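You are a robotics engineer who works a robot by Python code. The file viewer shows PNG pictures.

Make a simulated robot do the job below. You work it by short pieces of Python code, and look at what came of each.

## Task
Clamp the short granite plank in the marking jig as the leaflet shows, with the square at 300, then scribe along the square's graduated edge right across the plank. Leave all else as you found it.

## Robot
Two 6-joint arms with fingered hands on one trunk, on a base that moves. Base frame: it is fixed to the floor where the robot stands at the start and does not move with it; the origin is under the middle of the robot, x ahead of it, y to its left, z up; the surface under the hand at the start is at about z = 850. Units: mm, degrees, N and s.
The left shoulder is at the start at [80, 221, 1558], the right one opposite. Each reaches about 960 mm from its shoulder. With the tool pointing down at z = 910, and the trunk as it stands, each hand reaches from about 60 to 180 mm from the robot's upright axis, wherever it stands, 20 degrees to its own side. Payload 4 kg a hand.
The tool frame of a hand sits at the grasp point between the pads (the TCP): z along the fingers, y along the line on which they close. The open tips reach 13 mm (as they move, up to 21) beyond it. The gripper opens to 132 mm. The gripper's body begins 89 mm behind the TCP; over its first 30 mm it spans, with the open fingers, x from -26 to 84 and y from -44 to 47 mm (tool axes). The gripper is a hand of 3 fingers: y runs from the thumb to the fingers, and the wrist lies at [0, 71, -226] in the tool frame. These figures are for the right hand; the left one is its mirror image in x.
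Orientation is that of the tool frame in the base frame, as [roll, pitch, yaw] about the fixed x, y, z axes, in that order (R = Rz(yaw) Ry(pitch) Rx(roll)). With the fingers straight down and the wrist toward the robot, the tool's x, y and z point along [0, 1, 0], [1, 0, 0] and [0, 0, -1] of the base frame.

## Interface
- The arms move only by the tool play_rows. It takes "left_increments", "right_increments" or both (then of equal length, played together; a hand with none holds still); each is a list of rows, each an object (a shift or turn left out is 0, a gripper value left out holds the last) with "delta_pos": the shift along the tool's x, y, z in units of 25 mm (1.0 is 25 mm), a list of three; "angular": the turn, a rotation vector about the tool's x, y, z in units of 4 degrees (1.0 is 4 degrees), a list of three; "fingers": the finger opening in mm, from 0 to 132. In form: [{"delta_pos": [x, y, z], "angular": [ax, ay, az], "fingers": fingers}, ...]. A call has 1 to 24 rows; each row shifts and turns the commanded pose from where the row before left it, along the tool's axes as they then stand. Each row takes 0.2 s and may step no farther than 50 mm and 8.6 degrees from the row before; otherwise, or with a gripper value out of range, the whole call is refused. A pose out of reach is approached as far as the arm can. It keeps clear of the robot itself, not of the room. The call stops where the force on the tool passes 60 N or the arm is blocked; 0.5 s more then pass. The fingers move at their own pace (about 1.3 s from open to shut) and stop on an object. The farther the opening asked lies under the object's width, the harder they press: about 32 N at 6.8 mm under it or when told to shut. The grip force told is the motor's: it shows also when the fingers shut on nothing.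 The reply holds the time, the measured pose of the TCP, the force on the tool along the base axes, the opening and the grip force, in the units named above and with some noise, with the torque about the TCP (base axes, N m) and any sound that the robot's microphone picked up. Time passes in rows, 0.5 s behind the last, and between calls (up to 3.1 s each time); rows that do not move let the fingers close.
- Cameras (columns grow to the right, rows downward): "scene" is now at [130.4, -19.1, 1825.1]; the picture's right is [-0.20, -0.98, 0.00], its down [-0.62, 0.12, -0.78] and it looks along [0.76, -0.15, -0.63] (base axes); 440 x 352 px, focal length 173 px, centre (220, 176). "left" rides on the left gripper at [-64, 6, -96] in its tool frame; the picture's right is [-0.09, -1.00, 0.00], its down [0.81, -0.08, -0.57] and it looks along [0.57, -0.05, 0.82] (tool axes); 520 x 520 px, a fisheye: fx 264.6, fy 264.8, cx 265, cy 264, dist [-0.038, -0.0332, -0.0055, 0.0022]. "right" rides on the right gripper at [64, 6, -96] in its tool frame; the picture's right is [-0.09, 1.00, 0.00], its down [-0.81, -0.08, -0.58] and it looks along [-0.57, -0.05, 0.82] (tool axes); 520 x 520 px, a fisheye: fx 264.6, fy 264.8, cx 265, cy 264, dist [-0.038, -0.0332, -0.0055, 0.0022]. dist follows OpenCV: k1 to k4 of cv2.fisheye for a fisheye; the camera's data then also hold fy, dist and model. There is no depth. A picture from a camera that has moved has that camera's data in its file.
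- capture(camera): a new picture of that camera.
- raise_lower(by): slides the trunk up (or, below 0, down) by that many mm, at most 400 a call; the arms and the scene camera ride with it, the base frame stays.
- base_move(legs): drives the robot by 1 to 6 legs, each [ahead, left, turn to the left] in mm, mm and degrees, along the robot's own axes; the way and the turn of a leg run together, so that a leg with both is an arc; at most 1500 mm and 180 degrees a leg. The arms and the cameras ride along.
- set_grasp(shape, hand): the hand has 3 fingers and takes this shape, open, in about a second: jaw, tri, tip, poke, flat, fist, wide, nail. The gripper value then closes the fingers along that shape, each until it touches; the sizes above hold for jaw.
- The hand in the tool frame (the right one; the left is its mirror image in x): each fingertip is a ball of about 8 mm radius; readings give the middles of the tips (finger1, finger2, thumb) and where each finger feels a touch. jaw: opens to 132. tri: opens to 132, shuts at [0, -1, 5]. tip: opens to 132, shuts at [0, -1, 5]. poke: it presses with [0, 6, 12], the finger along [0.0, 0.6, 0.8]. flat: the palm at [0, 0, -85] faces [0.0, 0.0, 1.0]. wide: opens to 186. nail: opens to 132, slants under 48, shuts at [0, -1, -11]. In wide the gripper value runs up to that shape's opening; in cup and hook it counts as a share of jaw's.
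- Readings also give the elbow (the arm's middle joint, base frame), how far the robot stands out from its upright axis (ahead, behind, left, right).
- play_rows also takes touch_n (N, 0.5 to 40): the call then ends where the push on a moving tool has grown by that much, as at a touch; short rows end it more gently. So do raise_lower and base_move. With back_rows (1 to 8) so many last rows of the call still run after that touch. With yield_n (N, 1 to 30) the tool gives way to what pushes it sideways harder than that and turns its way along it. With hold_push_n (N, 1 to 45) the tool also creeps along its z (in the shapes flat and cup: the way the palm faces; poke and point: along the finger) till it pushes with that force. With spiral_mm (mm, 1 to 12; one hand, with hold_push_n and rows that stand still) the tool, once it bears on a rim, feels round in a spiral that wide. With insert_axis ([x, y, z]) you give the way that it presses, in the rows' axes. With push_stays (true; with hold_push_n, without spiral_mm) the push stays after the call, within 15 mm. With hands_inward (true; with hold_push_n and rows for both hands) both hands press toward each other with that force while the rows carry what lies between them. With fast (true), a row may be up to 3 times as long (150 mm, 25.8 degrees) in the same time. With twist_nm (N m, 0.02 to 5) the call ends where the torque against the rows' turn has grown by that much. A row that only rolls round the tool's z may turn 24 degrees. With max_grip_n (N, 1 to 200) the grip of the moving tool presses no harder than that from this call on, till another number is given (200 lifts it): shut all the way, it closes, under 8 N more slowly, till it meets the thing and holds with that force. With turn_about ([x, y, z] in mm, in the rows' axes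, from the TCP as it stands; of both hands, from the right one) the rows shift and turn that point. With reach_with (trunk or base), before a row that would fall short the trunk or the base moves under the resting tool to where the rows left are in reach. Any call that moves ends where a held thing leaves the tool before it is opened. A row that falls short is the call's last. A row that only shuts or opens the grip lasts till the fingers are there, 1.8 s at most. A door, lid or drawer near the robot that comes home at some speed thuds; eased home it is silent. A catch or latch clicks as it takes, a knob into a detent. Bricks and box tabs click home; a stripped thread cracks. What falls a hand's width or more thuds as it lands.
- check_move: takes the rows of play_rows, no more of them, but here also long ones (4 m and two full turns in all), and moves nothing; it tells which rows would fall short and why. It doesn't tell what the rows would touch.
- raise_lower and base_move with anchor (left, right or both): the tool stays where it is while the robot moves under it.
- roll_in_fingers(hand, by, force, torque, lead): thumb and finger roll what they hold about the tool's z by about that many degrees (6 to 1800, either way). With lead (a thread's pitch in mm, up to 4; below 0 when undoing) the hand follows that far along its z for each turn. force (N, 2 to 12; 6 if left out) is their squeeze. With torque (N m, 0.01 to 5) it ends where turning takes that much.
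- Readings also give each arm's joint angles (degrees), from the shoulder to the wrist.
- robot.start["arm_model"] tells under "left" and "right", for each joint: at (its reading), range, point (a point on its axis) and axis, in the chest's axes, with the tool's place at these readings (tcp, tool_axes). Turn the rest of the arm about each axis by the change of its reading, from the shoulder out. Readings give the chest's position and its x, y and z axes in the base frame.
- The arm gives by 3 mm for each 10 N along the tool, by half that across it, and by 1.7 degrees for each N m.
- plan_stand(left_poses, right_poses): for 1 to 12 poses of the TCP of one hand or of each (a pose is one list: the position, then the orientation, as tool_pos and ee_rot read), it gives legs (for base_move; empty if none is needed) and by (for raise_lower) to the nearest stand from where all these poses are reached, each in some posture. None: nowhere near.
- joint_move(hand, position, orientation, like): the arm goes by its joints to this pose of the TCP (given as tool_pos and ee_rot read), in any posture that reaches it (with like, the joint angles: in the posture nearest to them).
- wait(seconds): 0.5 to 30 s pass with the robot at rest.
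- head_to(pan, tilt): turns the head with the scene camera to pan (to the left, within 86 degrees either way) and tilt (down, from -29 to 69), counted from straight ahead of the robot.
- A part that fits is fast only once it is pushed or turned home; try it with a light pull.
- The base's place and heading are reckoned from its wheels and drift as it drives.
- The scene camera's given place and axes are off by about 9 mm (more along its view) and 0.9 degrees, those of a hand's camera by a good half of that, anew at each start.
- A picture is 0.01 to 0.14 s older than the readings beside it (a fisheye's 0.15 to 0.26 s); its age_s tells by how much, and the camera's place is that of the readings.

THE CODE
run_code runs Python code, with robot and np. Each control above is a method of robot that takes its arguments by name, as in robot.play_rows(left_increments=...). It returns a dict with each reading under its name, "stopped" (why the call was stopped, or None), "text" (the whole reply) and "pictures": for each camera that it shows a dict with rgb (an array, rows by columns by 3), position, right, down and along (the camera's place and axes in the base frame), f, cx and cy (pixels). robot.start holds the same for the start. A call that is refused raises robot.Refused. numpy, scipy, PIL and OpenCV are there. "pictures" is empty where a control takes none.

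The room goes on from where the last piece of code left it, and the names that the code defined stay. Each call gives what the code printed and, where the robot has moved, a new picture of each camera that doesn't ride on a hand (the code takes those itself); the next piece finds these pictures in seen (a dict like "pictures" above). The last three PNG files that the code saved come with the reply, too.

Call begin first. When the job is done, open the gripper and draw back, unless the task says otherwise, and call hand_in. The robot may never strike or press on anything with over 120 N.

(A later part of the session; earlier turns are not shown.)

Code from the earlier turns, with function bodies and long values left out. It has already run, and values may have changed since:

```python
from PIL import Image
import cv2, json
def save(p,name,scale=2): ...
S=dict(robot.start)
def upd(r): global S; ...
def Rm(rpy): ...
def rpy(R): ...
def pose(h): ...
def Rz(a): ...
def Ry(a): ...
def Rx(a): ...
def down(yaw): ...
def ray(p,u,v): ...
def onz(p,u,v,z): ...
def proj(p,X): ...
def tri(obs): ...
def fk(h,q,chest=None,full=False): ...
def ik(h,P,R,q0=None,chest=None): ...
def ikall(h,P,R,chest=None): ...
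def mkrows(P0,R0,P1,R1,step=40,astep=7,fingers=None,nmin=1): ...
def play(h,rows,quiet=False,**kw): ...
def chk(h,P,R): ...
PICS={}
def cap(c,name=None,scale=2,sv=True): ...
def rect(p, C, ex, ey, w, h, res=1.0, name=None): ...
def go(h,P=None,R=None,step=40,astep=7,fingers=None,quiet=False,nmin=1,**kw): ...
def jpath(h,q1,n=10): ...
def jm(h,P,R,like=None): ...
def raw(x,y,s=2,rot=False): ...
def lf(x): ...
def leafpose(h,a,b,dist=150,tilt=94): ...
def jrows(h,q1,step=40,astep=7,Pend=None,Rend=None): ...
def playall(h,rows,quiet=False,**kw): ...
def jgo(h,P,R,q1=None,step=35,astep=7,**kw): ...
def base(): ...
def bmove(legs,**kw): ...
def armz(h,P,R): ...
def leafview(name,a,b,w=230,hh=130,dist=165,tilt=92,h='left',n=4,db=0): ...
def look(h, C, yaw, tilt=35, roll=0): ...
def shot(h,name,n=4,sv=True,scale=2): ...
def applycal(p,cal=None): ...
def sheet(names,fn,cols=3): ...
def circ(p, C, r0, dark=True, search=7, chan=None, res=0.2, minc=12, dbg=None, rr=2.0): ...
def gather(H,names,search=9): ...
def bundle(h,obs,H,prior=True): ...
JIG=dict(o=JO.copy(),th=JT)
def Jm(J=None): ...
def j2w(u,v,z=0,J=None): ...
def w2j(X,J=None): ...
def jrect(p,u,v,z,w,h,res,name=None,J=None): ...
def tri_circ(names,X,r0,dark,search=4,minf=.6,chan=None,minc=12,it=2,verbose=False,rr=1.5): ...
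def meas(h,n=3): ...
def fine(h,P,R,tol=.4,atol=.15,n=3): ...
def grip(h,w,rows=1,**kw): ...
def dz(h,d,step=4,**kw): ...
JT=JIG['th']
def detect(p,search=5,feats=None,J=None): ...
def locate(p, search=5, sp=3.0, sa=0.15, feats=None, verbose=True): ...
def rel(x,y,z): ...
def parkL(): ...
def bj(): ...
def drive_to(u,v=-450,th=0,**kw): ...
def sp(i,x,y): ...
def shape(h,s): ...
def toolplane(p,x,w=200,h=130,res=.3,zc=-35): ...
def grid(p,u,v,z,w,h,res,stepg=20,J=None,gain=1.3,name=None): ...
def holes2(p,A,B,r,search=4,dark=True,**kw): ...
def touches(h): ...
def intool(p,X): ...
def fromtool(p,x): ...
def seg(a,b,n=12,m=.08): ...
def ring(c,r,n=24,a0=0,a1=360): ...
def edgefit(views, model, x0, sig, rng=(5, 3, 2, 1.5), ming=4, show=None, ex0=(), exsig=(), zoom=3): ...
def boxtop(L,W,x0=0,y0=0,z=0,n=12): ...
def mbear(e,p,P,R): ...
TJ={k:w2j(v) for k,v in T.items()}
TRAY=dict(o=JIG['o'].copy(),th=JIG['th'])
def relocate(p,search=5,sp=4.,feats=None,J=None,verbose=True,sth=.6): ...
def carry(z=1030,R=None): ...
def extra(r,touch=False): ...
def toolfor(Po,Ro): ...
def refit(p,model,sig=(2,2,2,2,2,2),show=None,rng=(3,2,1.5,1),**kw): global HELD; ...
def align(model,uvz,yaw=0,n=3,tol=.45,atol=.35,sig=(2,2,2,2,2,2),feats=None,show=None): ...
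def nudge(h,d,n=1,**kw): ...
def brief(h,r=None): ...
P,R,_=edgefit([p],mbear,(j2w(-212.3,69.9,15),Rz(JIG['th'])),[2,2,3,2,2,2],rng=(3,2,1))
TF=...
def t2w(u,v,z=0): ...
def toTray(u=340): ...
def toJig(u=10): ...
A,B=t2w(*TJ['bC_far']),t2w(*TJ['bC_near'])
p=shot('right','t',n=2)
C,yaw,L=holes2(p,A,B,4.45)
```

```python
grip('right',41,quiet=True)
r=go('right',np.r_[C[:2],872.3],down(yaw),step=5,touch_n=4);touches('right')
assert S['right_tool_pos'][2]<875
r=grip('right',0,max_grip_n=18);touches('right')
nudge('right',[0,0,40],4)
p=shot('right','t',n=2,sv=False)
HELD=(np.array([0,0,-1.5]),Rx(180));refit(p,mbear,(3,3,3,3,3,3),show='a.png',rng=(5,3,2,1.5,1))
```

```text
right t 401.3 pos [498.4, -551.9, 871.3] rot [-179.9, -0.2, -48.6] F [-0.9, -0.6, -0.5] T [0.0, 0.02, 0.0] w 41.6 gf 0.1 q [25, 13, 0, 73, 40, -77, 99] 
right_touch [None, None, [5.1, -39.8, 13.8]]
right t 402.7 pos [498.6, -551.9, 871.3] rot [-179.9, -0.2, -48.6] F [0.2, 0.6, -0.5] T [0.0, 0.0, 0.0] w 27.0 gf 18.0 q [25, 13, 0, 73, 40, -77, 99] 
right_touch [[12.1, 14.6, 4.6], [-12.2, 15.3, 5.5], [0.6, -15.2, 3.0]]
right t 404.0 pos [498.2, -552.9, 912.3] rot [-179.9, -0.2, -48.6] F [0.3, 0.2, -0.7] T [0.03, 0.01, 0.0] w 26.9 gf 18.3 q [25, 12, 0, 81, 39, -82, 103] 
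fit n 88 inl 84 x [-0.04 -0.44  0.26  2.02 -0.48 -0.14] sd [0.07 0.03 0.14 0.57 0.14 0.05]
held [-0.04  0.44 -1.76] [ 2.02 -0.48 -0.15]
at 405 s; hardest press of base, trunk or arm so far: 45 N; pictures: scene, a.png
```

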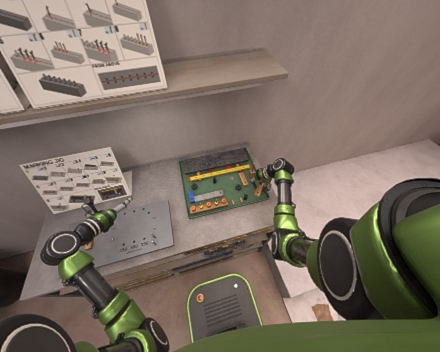

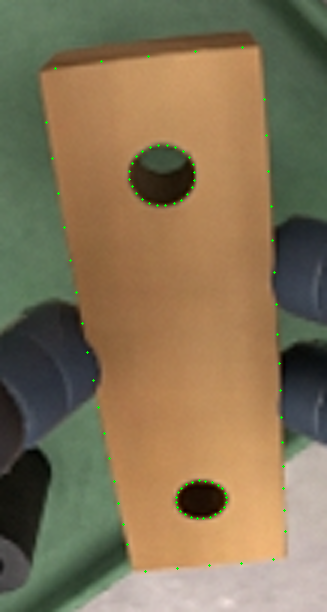

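```python
for k in ('bC_far','bC_near'): TF.pop(k)
def press_in(depth,tn=6,tries=5,step=1.5,gain=.15):
    # go down by depth; at a sideways push, give way a little and go on
    z0=S['right_tool_pos'][2]
    for i in range(tries):
        left=depth-(z0-S['right_tool_pos'][2])
        if left<.5: break
        r=nudge('right',[0,0,-left],min(24,int(np.ceil(left/step))),touch_n=tn,quiet=True)
        meas('right',1);F=np.array(S['right_force']);print('  down %.1f of %.1f'%(z0-S['right_tool_pos'][2],depth),'F',F,'stop' if r['stopped'] else '')
        if not r['stopped'] or depth-(z0-S['right_tool_pos'][2])<2.5: break
        if np.linalg.norm(F[:2])>1.5: nudge('right',np.r_[np.clip(F[:2]*gain*1.5,-1,1),0],quiet=True)
        elif F[2]>2.5: break
    return z0-S['right_tool_pos'][2]
def place_bearer(u):
    jgo('right',*toolfor(j2w(u,70,110),Rz(JIG['th'])),quiet=True)
    p=shot('right','t',n=2,sv=False);relocate(p,search=14,sp=10);refit(p,mbear)
    go('right',*toolfor(j2w(u,70,32),Rz(JIG['th'])),step=15,quiet=True)
    p=align(mbear,[u,70,31])
    press_in(w2j(fromtool(p,HELD[0]))[2]-15+.5)
    p=shot('right','t',n=2);relocate(p,verbose=False);P,R=refit(p,mbear);print(w2j(P),rpy(Rz(JIG['th']).T@R));brief('right')
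toJig(60)
place_bearer(-101.8)
```

```text
base [ 54.5 156.7  -7.6] stop None
reloc ['B250', 'B300', 'B350', 'SR', 'SL', 'SE'] [-1.11  1.04  1.42  0.16] rms 0.06 {'o': array([505.79, 152.37, 873.73]), 'th': np.float64(-8.229215535276271)}
fit n 88 inl 78 x [ 0.53  1.15  0.61 -1.97 -0.54 -0.13] sd [0.09 0.03 0.18 0.68 0.16 0.05]
held [ 0.49 -0.69 -2.42] [ 0.04 -1.02 -0.28]
fit n 88 inl 79 x [-0.27  0.07 -0.62  0.34  0.54  0.06] sd [0.09 0.03 0.18 0.59 0.17 0.05]
held [ 0.23 -0.75 -1.8 ] [ 0.38 -0.48 -0.22]
  err [ 0.77 -1.37 -1.34] [0.28 0.62 0.27]
fit n 88 inl 83 x [-0.   -0.    0.    0.11  0.01 -0.01] sd [0.09 0.03 0.2  0.6  0.18 0.05]
held [ 0.23 -0.75 -1.8 ] [ 0.49 -0.47 -0.23]
  err [-0.07  0.52  1.46] [ 0.18  0.13 -0.26]
fit n 88 inl 78 x [-0.03  0.   -0.08  0.27  0.05  0.02] sd [0.08 0.03 0.17 0.61 0.17 0.05]
held [ 0.2  -0.75 -1.72] [ 0.76 -0.42 -0.21]
  err [ 0.22 -0.21 -0.51] [ 0.16 -0.32  0.28]
  down 14.4 of 16.0 F [ 0.6 -1.4  2.5] 
fit n 87 inl 78 x [ 0.11 -0.2   0.32  0.01 -0.18 -0.39] sd [0.09 0.03 0.18 0.68 0.16 0.05]
held [ 0.31 -0.55 -2.03] [ 0.77 -0.59 -0.6 ]
[-102.7    69.58   16.23] [ 0.27 -0.5  -0.16]
right t 425.9 pos [589.3, 244.2, 887.7] rot [179.5, 0.1, -7.6] F [0.1, -1.4, 3.1] T [0.0, -0.05, -0.01] w 26.7 gf 18.3 q [-35, 27, 0, 54, 36, -62, 113]
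at 426 s; hardest press of base, trunk or arm so far: 45 N; pictures: scene, t.png
```

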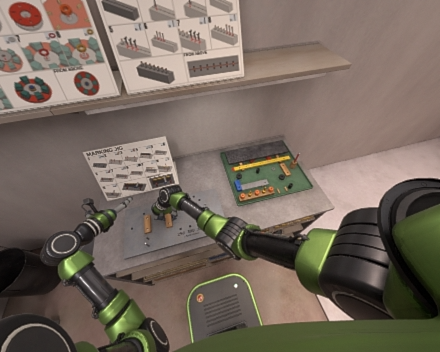

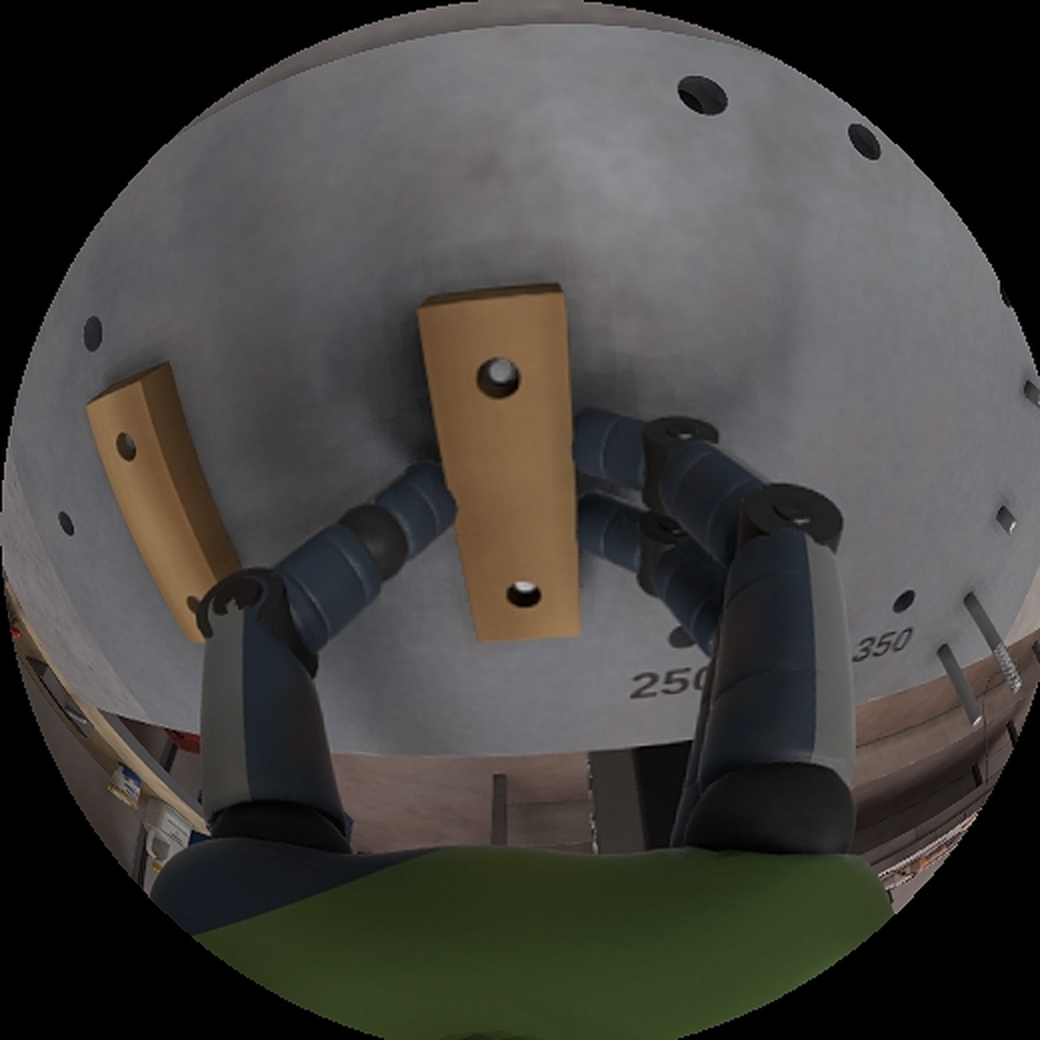

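```python
import io,contextlib
def quiet(f,*a,**k):
    with contextlib.redirect_stdout(io.StringIO()): return f(*a,**k)
def refit(p,model,sig=(2,2,2,2,2,2),show=None,rng=(3,2,1.5,1),v=True,**kw):
    global HELD
    b=io.StringIO()
    with contextlib.redirect_stdout(b): P,R,e=edgefit([p],model,(fromtool(p,HELD[0]),p['tool'][1]@HELD[1]),sig,rng=rng,show=show,**kw)
    HELD=(intool(p,P),p['tool'][1].T@R)
    if v: print('held',HELD[0],rpy(Rx(180)@HELD[1]),b.getvalue().split(' x ')[0],e if len(e) else '')
    return P,R
grip('right',44,quiet=True);nudge('right',[0,0,45],4,quiet=True)
toTray()
jgo('right',t2w(620,150,160),down(JT)@Ry(15),quiet=True)
p=shot('right','t',n=2,sv=False);relocate(p,10,10,TF,TRAY);relocate(p,3,3,TF,TRAY,verbose=False)
grip('right',50,quiet=True)
R=down(TRAY['th']-25);G=t2w(647.8,190,0)
jgo('right',G+[0,0,150],R,quiet=True);go('right',G+[0,0,60],R,step=8,touch_n=3)
p=shot('right','t',n=2)
```

```text
base [   8.4 -106.6   -8. ] stop None
reloc ['knob1', 'knob2', 'slv1', 'slv2', 'ruleL', 'ruleR', 'sqS', 'sqB', 'bB_far', 'bB_near'] [ 2.9   3.26 -1.01  0.27] rms 0.17 {'o': array([502.41, 153.74, 871.83]), 'th': np.float64(-7.799130882295902)}
right t 444.8 pos [603.6, -515.2, 930.6] rot [-179.9, -0.2, -32.8] F [1.1, -0.2, 0.0] T [0.01, 0.02, -0.01] w 50.4 gf 0.0 q [17, 29, 0, 58, 40, -83, 94]
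at 446 s; hardest press of base, trunk or arm so far: 45 N; pictures: scene, t.png
```

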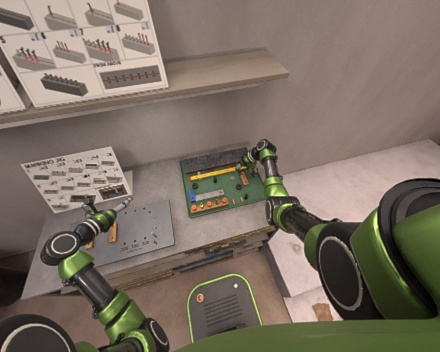

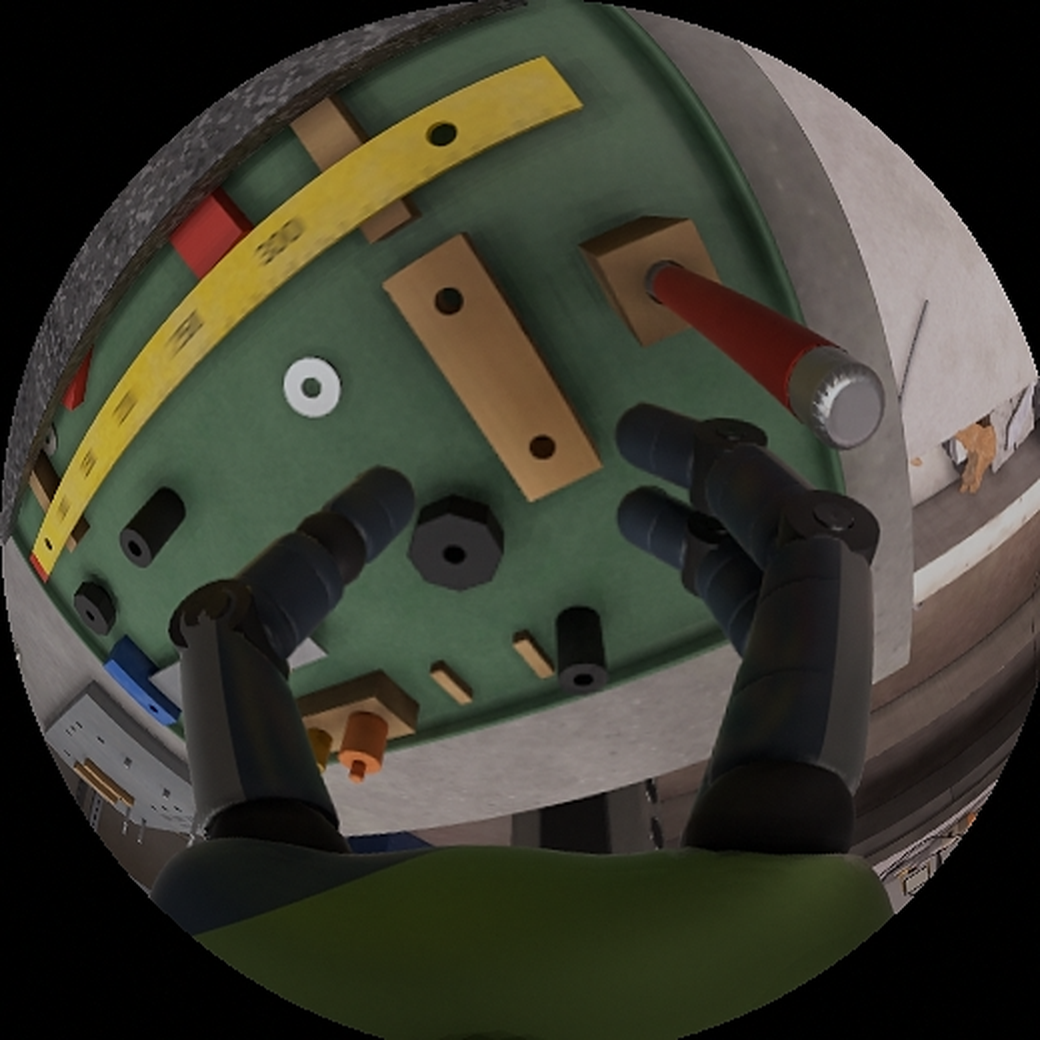

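```python
A,B=t2w(*TJ['bB_far']),t2w(*TJ['bB_near']);C,yaw,L=holes2(p,A,B,4.45)
G=C-Rz(yaw)@np.array([16.,0,0]);R=down(yaw-24)
r=go('right',np.r_[G[:2],872.3],R,step=3,touch_n=2.5);touches('right')
assert S['right_tool_pos'][2]<875
p=shot('right','t0',n=2,sv=False)
for w in (44,38,33): grip('right',w,quiet=True,max_grip_n=8)
r=grip('right',0,max_grip_n=18);touches('right')
p=shot('right','t',n=2,sv=False);sheet(['t0','t'],'sh.png',2)
```

```text
holes (array([ 646.76, -520.67,  871.58]), np.float64(4.60831944270175), np.float64(0.08660270860891778), np.float64(1.0)) (array([ 587.13, -512.01,  871.83]), np.float64(4.587311477753934), np.float64(0.11915129005067338), np.float64(1.0))
right t 450.3 pos [601.0, -511.8, 875.2] rot [-179.8, -0.1, -32.3] F [-0.4, -0.3, 0.2] T [0.0, 0.01, -0.01] w 50.6 gf 0.1 q [17, 32, 0, 45, 42, -75, 86] 
right_touch [None, None, [4.1, -34.8, 14.4]]
Traceback (most recent call last):
  File "code55", line 5, in <module>
    assert S['right_tool_pos'][2]<875
           ^^^^^^^^^^^^^^^^^^^^^^^^^^
AssertionError
at 450 s; hardest press of base, trunk or arm so far: 45 N; pictures: scene
```

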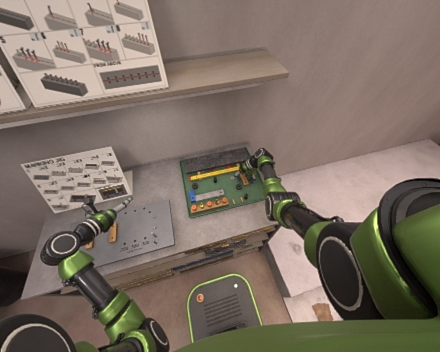

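```python
p=shot('right','t0',n=2);brief('right');touches('right');print(S['right_fingertips'])
Pb,Rb,_=edgefit([p],mbear,(C,Rz(yaw)),[3,3,4,.3,.3,2],rng=(5,3,2,1));print(intool(p,Pb),Pb)
```

```text
right t 451.3 pos [600.9, -511.9, 875.2] rot [-179.8, -0.1, -32.3] F [-0.9, 0.6, -0.4] T [-0.01, 0.01, 0.02] w 50.6 gf 0.1 q [17, 32, 0, 45, 42, -75, 86] 
right_touch [None, None, [4.1, -34.8, 14.4]]
[[12.1, 32.3, 4.9], [-12.2, 33.2, 4.9], [0.0, -34.1, 4.3]]
fit n 90 inl 90 x [ 1.31  0.08  2.34  0.27 -0.19 -0.36] sd [0.04 0.04 0.14 0.28 0.18 0.06]
[17.09 -5.42  1.2 ] [ 618.24 -516.44  874.05]
at 451 s; hardest press of base, trunk or arm so far: 45 N; pictures: scene, t0.png
```

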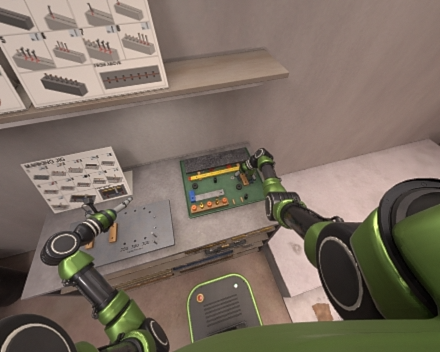

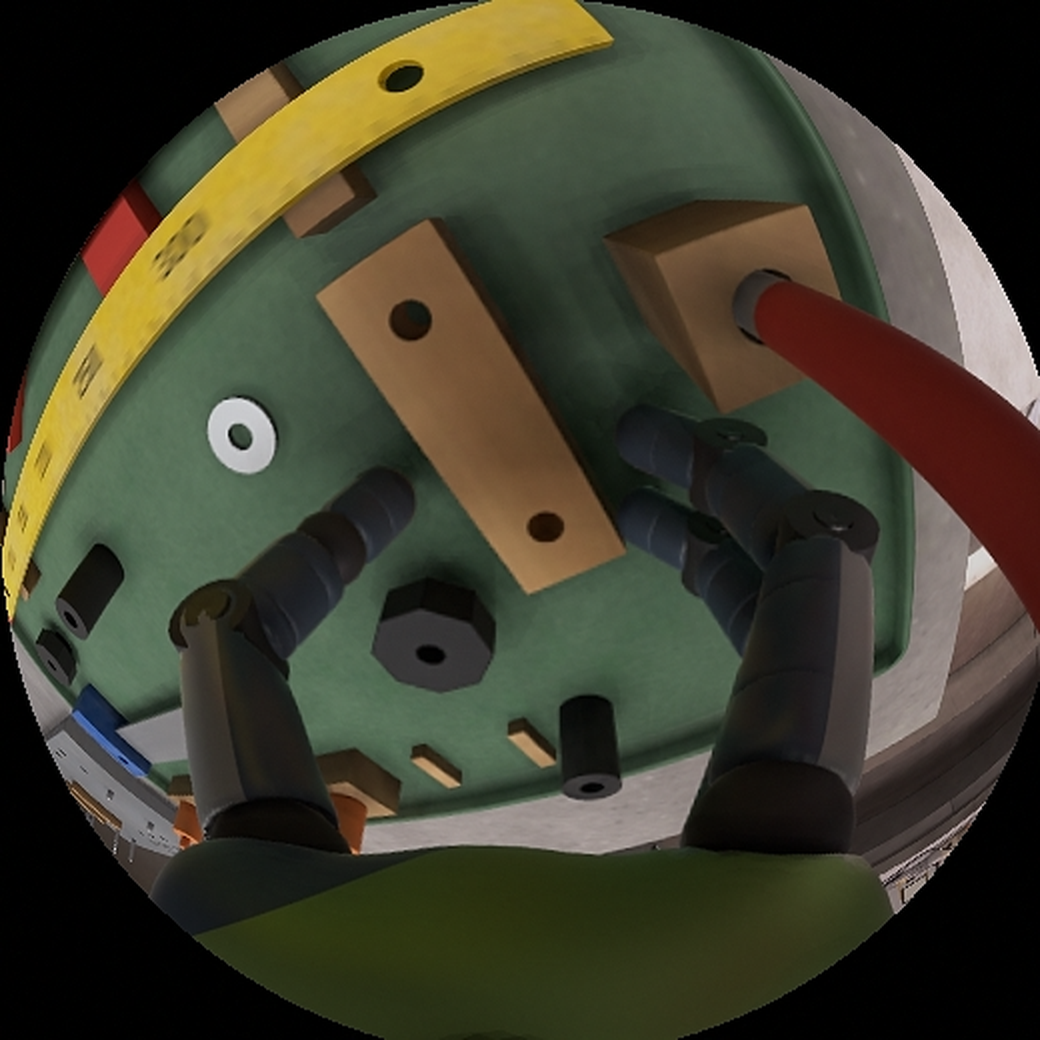

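```python
nudge('right',[0,0,-.8],quiet=True)
for w in (44,38,33): grip('right',w,quiet=True,max_grip_n=8)
r=grip('right',0,max_grip_n=18);touches('right')
p=shot('right','t0',n=2,sv=False)
nudge('right',[0,0,30],6,touch_n=4)
p=shot('right','t',n=2,sv=False);sheet(['t0','t'],'sh.png',2)
```

```text
right t 455.7 pos [601.1, -512.6, 873.0] rot [-179.8, -0.1, -32.3] F [-0.5, 0.8, 0.1] T [0.0, 0.01, -0.01] w 29.8 gf 17.7 q [17, 32, 0, 44, 42, -74, 86] 
right_touch [[11.1, 16.2, 3.6], [-11.9, 16.1, 3.5], [0.3, -14.1, 2.4]]
right t 458.4 pos [602.1, -512.8, 903.9] rot [-179.8, -0.1, -32.3] F [0.1, -0.3, -0.9] T [0.01, 0.0, 0.03] w 29.8 gf 17.9 q [17, 30, 0, 53, 41, -79, 91]
at 459 s; hardest press of base, trunk or arm so far: 45 N; pictures: scene, sh.png
```

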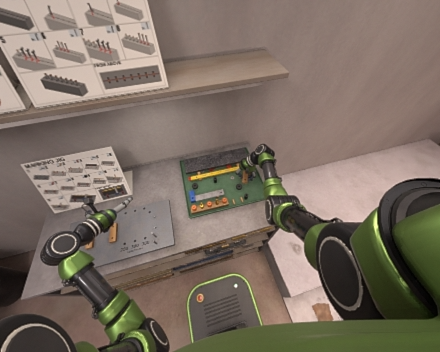

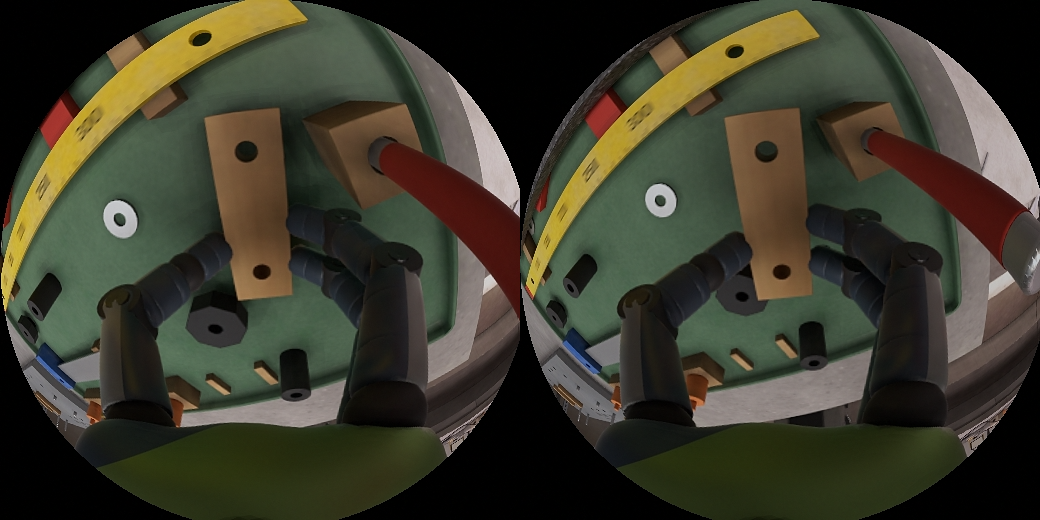

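```python
for k in ('bB_far','bB_near'): TF.pop(k)
nudge('right',Rz(JT)@np.array([-15,15,25]),3,quiet=True);nudge('right',Rz(JT)@np.array([0,30,90]),5,quiet=True)
p=shot('right','t',n=2,sv=False)
HELD=(np.array([18,1,-1.]),Rx(180));refit(p,mbear,(4,3,3,3,3,3),show='a.png',rng=(8,5,3,2,1.5,1))
assert abs(HELD[0][0]-18)<6 and abs(HELD[0][2])<5
toJig(130)
place_bearer(103)
```

```text
held [16.09 -0.22  0.18] [1.42 0.14 0.42] fit n 84 inl 72 
base [44.4 78.3 -7.6] stop None
reloc ['B250', 'B300', 'B350', 'SR', 'F250', 'F300'] [ 0.84  6.23 -1.75  0.02] rms 0.06 {'o': array([507.22, 158.98, 871.75]), 'th': np.float64(-8.015117907840263)}
held [16.67 -0.07 -0.93] [ 1.33 -0.77  0.21] fit n 85 inl 70 
held [16.46 -0.12 -0.33] [ 1.12 -0.28  0.26] fit n 85 inl 77 
  err [-2.63 -1.56  2.19] [-0.58  0.83 -0.01]
held [16.48 -0.1  -0.32] [ 1.34 -0.22  0.24] fit n 85 inl 79 
  err [-0.17 -0.11  0.01] [ 0.54 -0.02 -0.01]
  down 15.0 of 16.5 F [-0.3 -0.4  4.6] 
held [16.36 -0.66 -0.51] [ 0.54 -0.36  0.32] fit n 84 inl 75 
[103.    69.85  16.48] [-0.06 -0.35  0.04]
right t 478.7 pos [545.5, 47.3, 888.6] rot [179.4, 0.0, -8.4] F [-1.4, -0.2, 6.0] T [0.06, -0.04, 0.04] w 27.8 gf 17.8 q [-24, 12, 0, 77, 37, -74, 109]
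at 479 s; hardest press of base, trunk or arm so far: 45 N; pictures: scene, a.png, t.png
```

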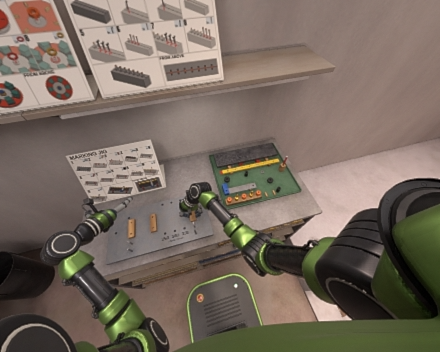

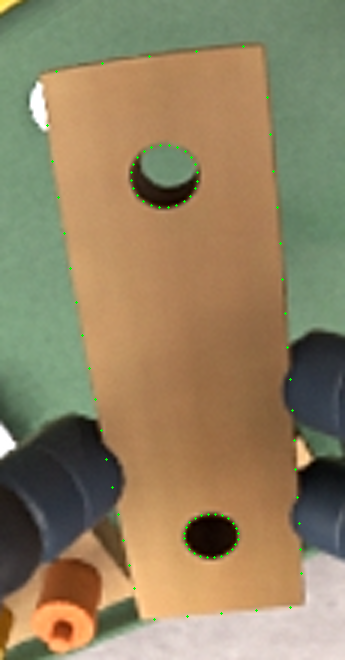

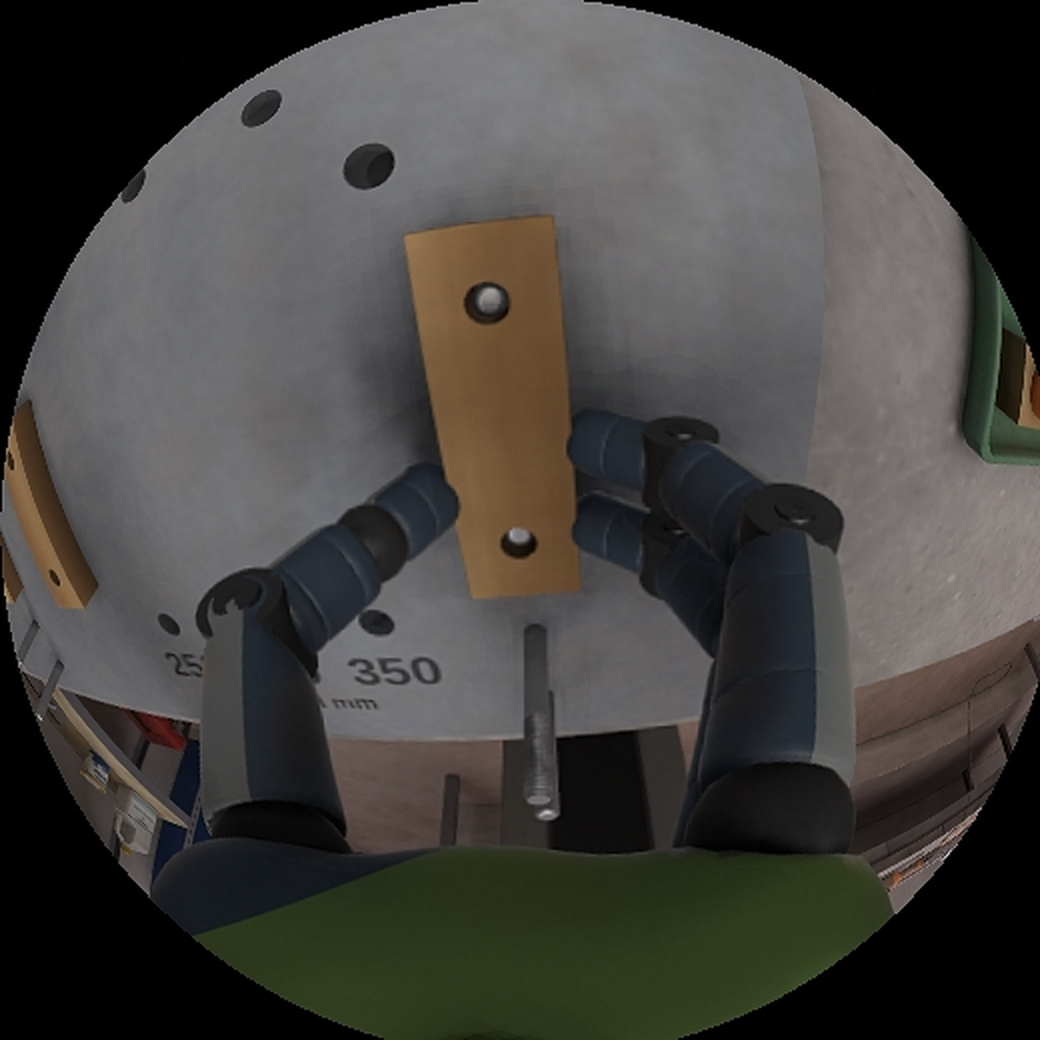

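```python
grip('right',44,quiet=True);nudge('right',[0,0,70],5,quiet=True);grip('right',110,quiet=True)
carry(1010)
rn=[]
for i,(u,v,z,yaw,tilt) in enumerate([(400,70,130,0,25),(340,-20,120,0,35),(470,30,120,0,30),(400,110,115,0,5)]):
    R=down(JT+yaw)@Ry(tilt);print(armz('right',t2w(u,v,z),R)[0:4:3]);jgo('right',t2w(u,v,z),R,quiet=True)
    p=shot('right','rk%d'%i,n=3,sv=False);rn.append('rk%d'%i)
    if i==0: relocate(p,12,10,TF,TRAY);relocate(p,3,3,TF,TRAY,verbose=False)
sheet(rn,'sh.png',2)
```

```text
(np.float64(5.312441315051185e-13), array([ 413., -308., 1206.]))
reloc ['knob1', 'knob2', 'slv1', 'slv2', 'ruleL', 'sqS', 'sqB'] [-1.86 -2.59  3.22 -0.21] rms 0.15 {'o': array([502.04, 151.19, 875.05]), 'th': np.float64(-8.006364067764096)}
(np.float64(3.7894518020298883e-13), array([ 297., -234., 1180.]))
(np.float64(2.4503295175509526e-13), array([ 345., -372., 1190.]))
(np.float64(1.4508279031954033e-13), array([ 526., -327., 1215.]))
at 498 s; hardest press of base, trunk or arm so far: 45 N; pictures: scene, sh.png
```

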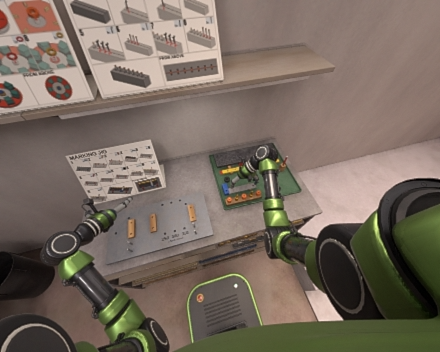

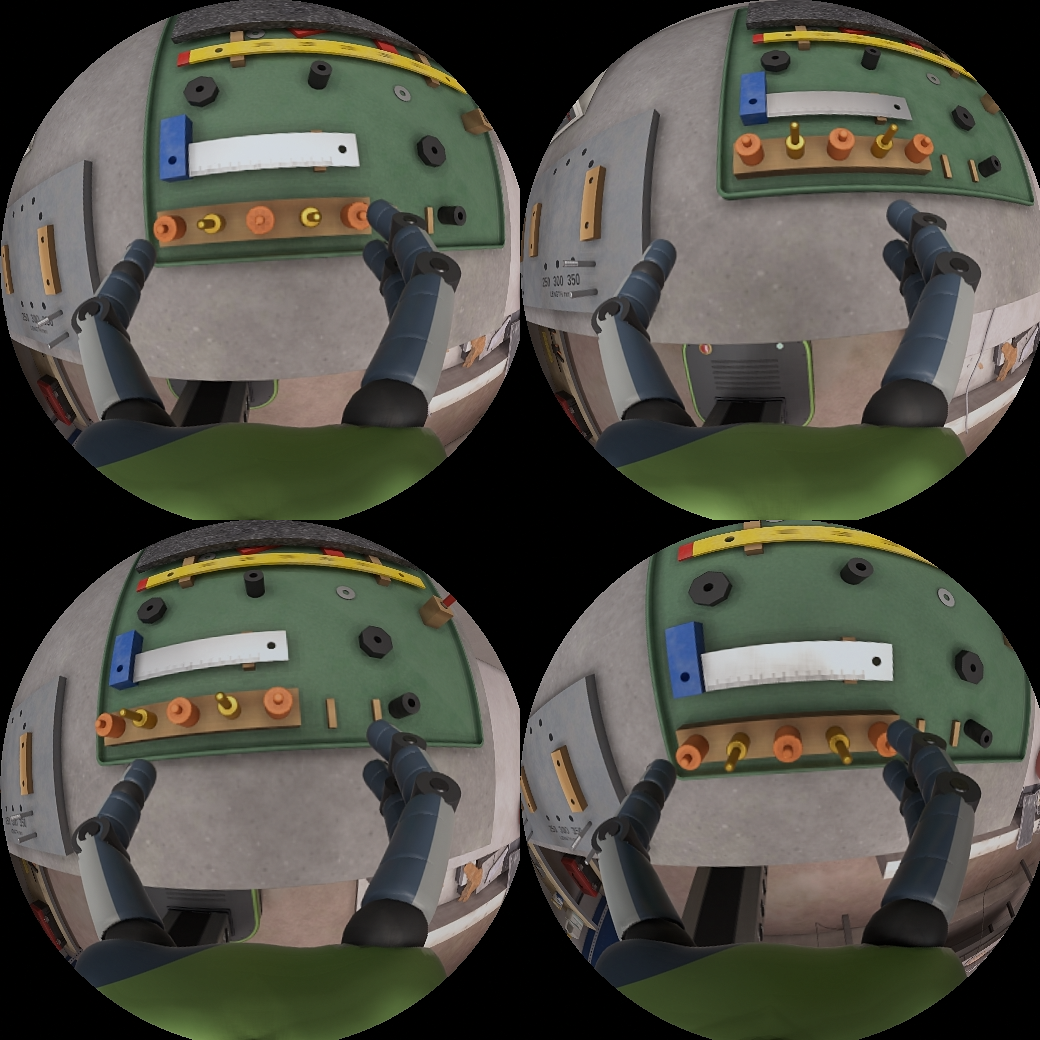

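```python
def local(p,J,feats,search=5,v=False):
    Jc=dict(o=J['o'].copy(),th=J['th']);n=relocate(p,search,4,feats,Jc,verbose=v)
    q=dict(p);M=Jm(Jc);P,R=p['tool'];q['tool']=(M.T@(P-Jc['o']),M.T@R);q['nfeat']=n;return applycal(q)
for n in rn: PICS[n+'L']=local(PICS[n],TRAY,TF,v=True)
rl=[n+'L' for n in rn]
def sp4(i,x,y): return (PICS[rl[i]],x-520*(i%2),y-520*(i//2))
for k,o in dict(o1=[sp4(0,160,229),sp4(1,746,142),sp4(2,101,724),sp4(3,686,762)],o2=[sp4(0,260,220),sp4(1,843,135),sp4(2,177,709),sp4(3,788,752)],o3=[sp4(0,362,215),sp4(1,924,141),sp4(2,279,698)],b1=[sp4(0,200,224),sp4(1,795,125),sp4(2,124,713),sp4(3,730,768)],b2=[sp4(0,316,217),sp4(1,892,128),sp4(2,222,696),sp4(3,847,760)]).items():
    X,e=tri(o);print(k,X,np.abs(e).max());TJ[k]=X
def vgrid(p,C,ex,w,h,res,gain=1.3,st=10):
    im=rect(p,C,ex,[0,0,1],w,h,res);im=np.ascontiguousarray(np.clip(im*gain,0,255).astype(np.uint8));o=im.copy()
    for z in np.arange(np.ceil((C[2]-h/2)/st)*st,C[2]+h/2,st):
        c=int(round((C[2]+h/2-z)/res-.5));cv2.line(o,(0,c),(o.shape[1],c),(0,255,255),1)
        for m in (im,o): cv2.putText(m,'%d'%z,(2,c-2),0,.4,(255,255,255))
    return cv2.addWeighted(im,.7,o,.3,0)
_=Image.fromarray(vgrid(PICS['rk1L'],[400,90,35],[1,0,0],220,110,.2)).save('a.png')
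```

```text
reloc ['knob1', 'knob2', 'slv1', 'slv2', 'ruleL', 'sqS', 'sqB'] [ 0.    0.01 -0.   -0.  ] rms 0.16 {'o': array([502.08, 151.2 , 875.05]), 'th': np.float64(-8.011444367454043)}
reloc ['knob1', 'sqS', 'sqB'] [ 0.87  0.81 -1.8  -0.14] rms 0.09 {'o': array([503.73, 151.85, 873.25]), 'th': np.float64(-8.147907018288064)}
reloc ['knob1', 'knob2', 'slv1', 'slv2', 'sqS', 'sqB'] [ 0.34 -1.87 -1.73  0.2 ] rms 0.20 {'o': array([500.73, 149.45, 873.32]), 'th': np.float64(-7.806558415894875)}
reloc ['knob1', 'knob2', 'slv1', 'slv2', 'sqS', 'sqB'] [ 2.93  0.23 -1.81  0.05] rms 0.14 {'o': array([504.62, 151.38, 873.24]), 'th': np.float64(-7.957188204894536)}
o1 [312.38  84.84  37.27] 1.6
o2 [398.82  83.59  37.77] 0.4
o3 [484.31  82.73  35.7 ] 0.7
b1 [356.05  84.43  58.36] 1.7
b2 [441.35  82.65  56.77] 1.5
at 498 s; hardest press of base, trunk or arm so far: 45 N; pictures: a.png
```

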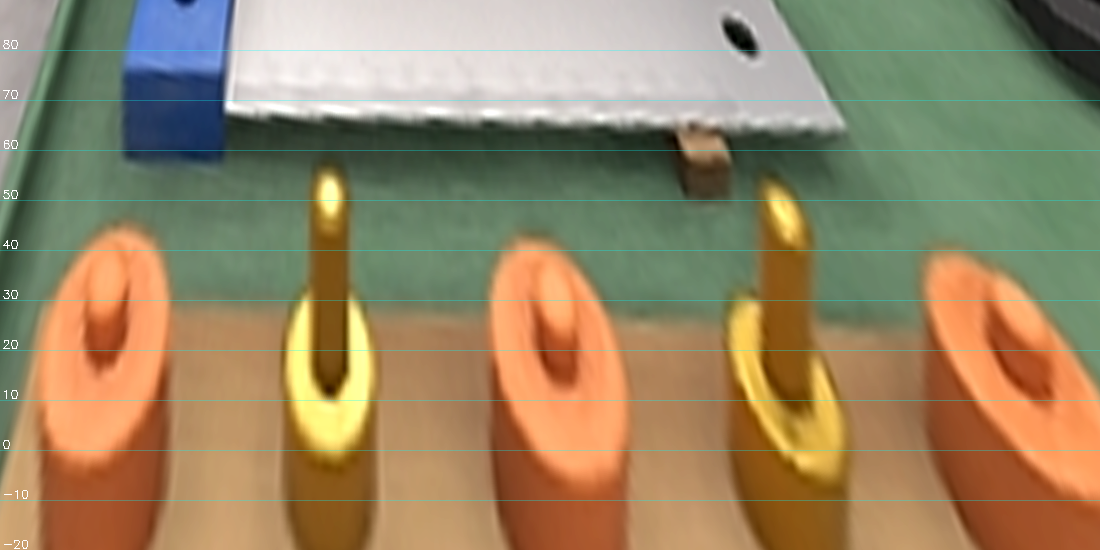

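```python
for k,r,z in [('o1',12,28),('o2',12,28),('o3',12,28),('b1',8.5,24),('b2',8.5,24)]:
    f=tri_circ(rl,np.r_[TJ[k][:2],z],r,False,search=5,minf=.5,minc=8,it=3,chan=lambda im:im[...,0]);print(k,f)
for k,o in dict(rackTL=[sp4(0,156,212),sp4(1,733,139),sp4(3,676,729)],rackBR=[sp4(1,932,168),sp4(2,300,723)]).items(): print(k,tri(o))
im=[cv2.resize(np.clip(PICS[n]['rgb'][y:y+110,x:x+240]*1.3,0,255).astype(np.uint8),None,fx=4,fy=4,interpolation=cv2.INTER_CUBIC) for n,x,y in (('rk1',200,95),('rk3',145,170))]
Image.fromarray(np.vstack(im)).save('a.png')
```

```text
o1 (array([312.52,  85.68,  31.5 ]), 4, np.float64(11.757011783732551), np.float64(0.2))
o2 (array([398.25,  83.92,  31.79]), 4, np.float64(11.684513010708724), np.float64(0.2))
o3 (array([483.73,  82.11,  31.99]), 4, np.float64(11.636048698092399), np.float64(0.4))
b1 (array([355.4 ,  85.14,  26.78]), 4, np.float64(8.111725971930605), np.float64(0.1))
b2 (array([440.85,  83.18,  27.01]), 4, np.float64(8.091979739851485), np.float64(0.3))
rackTL (array([294.59, 105.33,   7.54]), [array([ 0.5, -1.8]), array([0.6, 0.9]), array([-1.2,  1.3])])
rackBR (array([502.54,  64.75,   7.92]), [array([0., 0.]), array([-0., -0.])])
at 498 s; hardest press of base, trunk or arm so far: 45 N; pictures: a.png
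```

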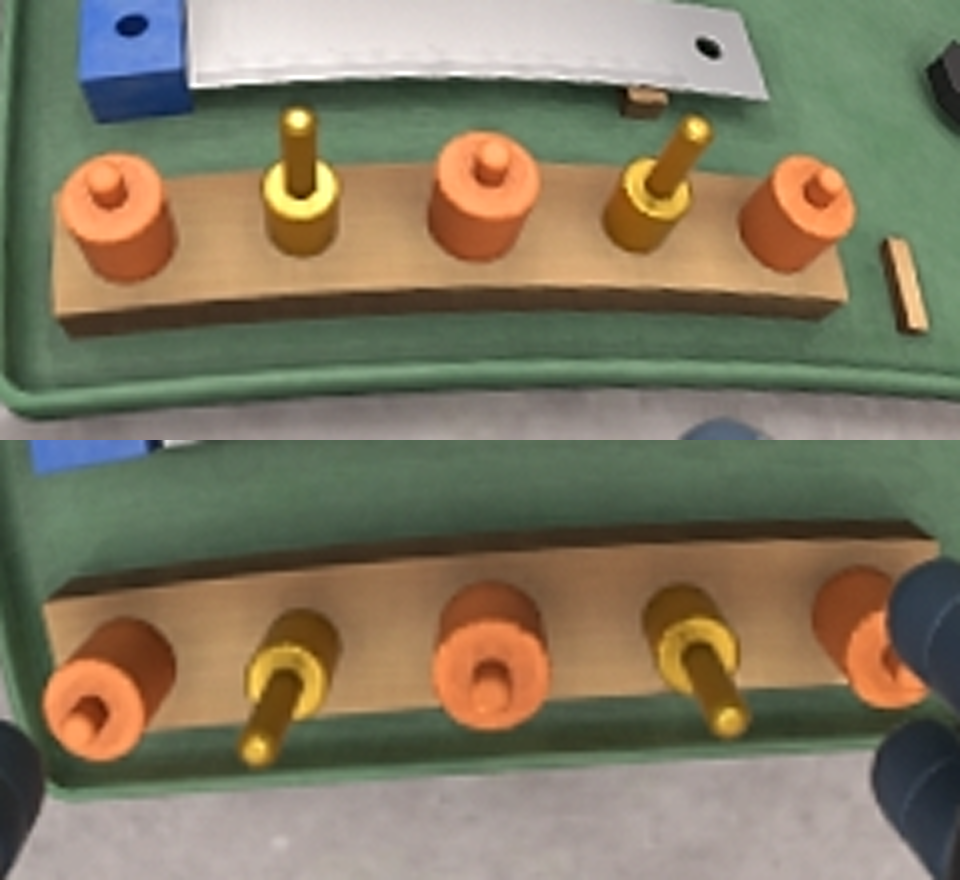

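```python
TJ.update(o1=np.array([312.5,85.7,31.8]),o2=np.array([398.25,83.9,31.8]),o3=np.array([483.7,82.1,31.8]),b1=np.array([355.4,85.1,26.9]),b2=np.array([440.85,83.2,26.9]))
TRAY['o'][2]=873.
red=lambda im:im[...,0]
def hover_pin(k,yaw=-65,w=42,r=11.75,h=45):
    grip('right',w,quiet=True)
    C=t2w(*TJ[k]);R=down(JT+yaw);print(armz('right',C+[0,0,h],R)[::5])
    jgo('right',C+[0,0,95],R,quiet=True);go('right',C+[0,0,h],R,step=12,quiet=True)
    p=shot('right','t',n=2,sv=False);relocate(p,5,4,TF,TRAY)
    f=circ(p,t2w(*TJ[k]),r,False,search=5,minc=8,chan=red);print(f,t2w(*TJ[k]));return f[0],R,p
C,R,p=hover_pin('o1');save(p,'t.png')
```

```text
(np.float64(4.2042764910791415e-13), array([ -1.35,   0.72,   0.  , 100.76,  16.17, -64.83, 154.89]))
reloc ['knob1', 'sqS'] [ 0.92 -0.75  0.19  0.06] rms 0.04 {'o': array([502.65, 150.41, 873.19]), 'th': np.float64(-7.951855523067772)}
(array([ 543.91, -170.71,  904.99]), np.float64(11.857607091155842), np.float64(0.42277390247851027), np.float64(1.0)) [ 544.29 -170.94  904.99]
at 506 s; hardest press of base, trunk or arm so far: 45 N; pictures: scene, t.png
```

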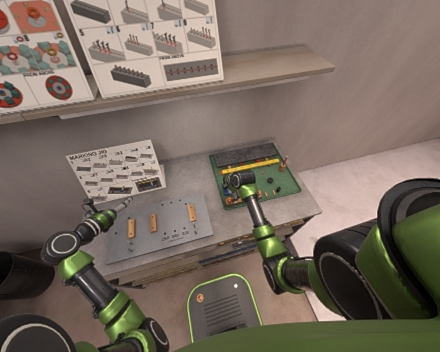

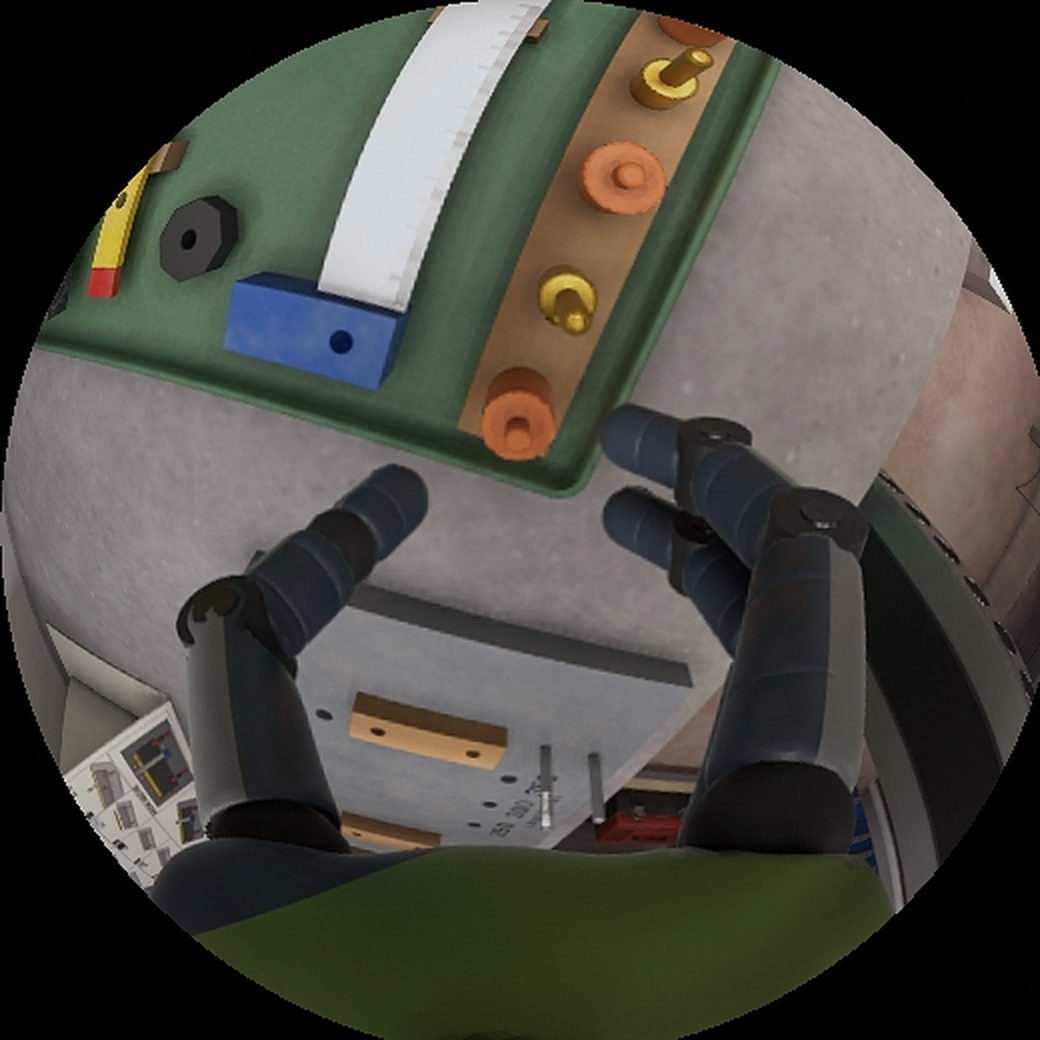

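```python
def pick_pin(C,R,yoff=1.5,below=6,gn=15,lift=32):
    G=C-R@np.array([0,yoff,0])-[0,0,below+.7]
    go('right',G+[0,0,8],R,step=6,touch_n=3,quiet=True);assert not S['stopped']
    go('right',G,R,step=4,touch_n=3);assert not S['stopped']
    grip('right',0,max_grip_n=gn);touches('right')
    r=nudge('right',[0,0,lift],int(lift/3),touch_n=10)
    return shot('right','t',n=2)
p=pick_pin(C,R)
```

```text
right t 509.1 pos [545.8, -170.8, 896.4] rot [-179.7, 0.3, -72.7] F [0.1, 0.1, 0.1] T [-0.01, 0.01, 0.0] w 42.7 gf 0.0 q [-1, 0, 0, 92, 19, -57, 151] 
right t 510.9 pos [546.0, -170.8, 896.2] rot [-179.8, 0.3, -72.8] F [-0.4, -0.9, 0.3] T [-0.02, -0.01, 0.01] w 15.5 gf 10.6 q [-1, 0, 0, 92, 19, -56, 151] 
right_touch [[6.4, 8.0, 5.2], [-8.0, 9.4, 5.1], [-1.3, -12.2, 3.8]]
right t 513.4 pos [544.2, -170.8, 927.7] rot [-179.8, 0.3, -72.8] F [0.4, -0.4, -0.5] T [-0.01, 0.01, 0.03] w 15.5 gf 10.2 q [-1, 0, 0, 98, 18, -61, 153]
at 514 s; hardest press of base, trunk or arm so far: 45 N; pictures: scene, t.png
```

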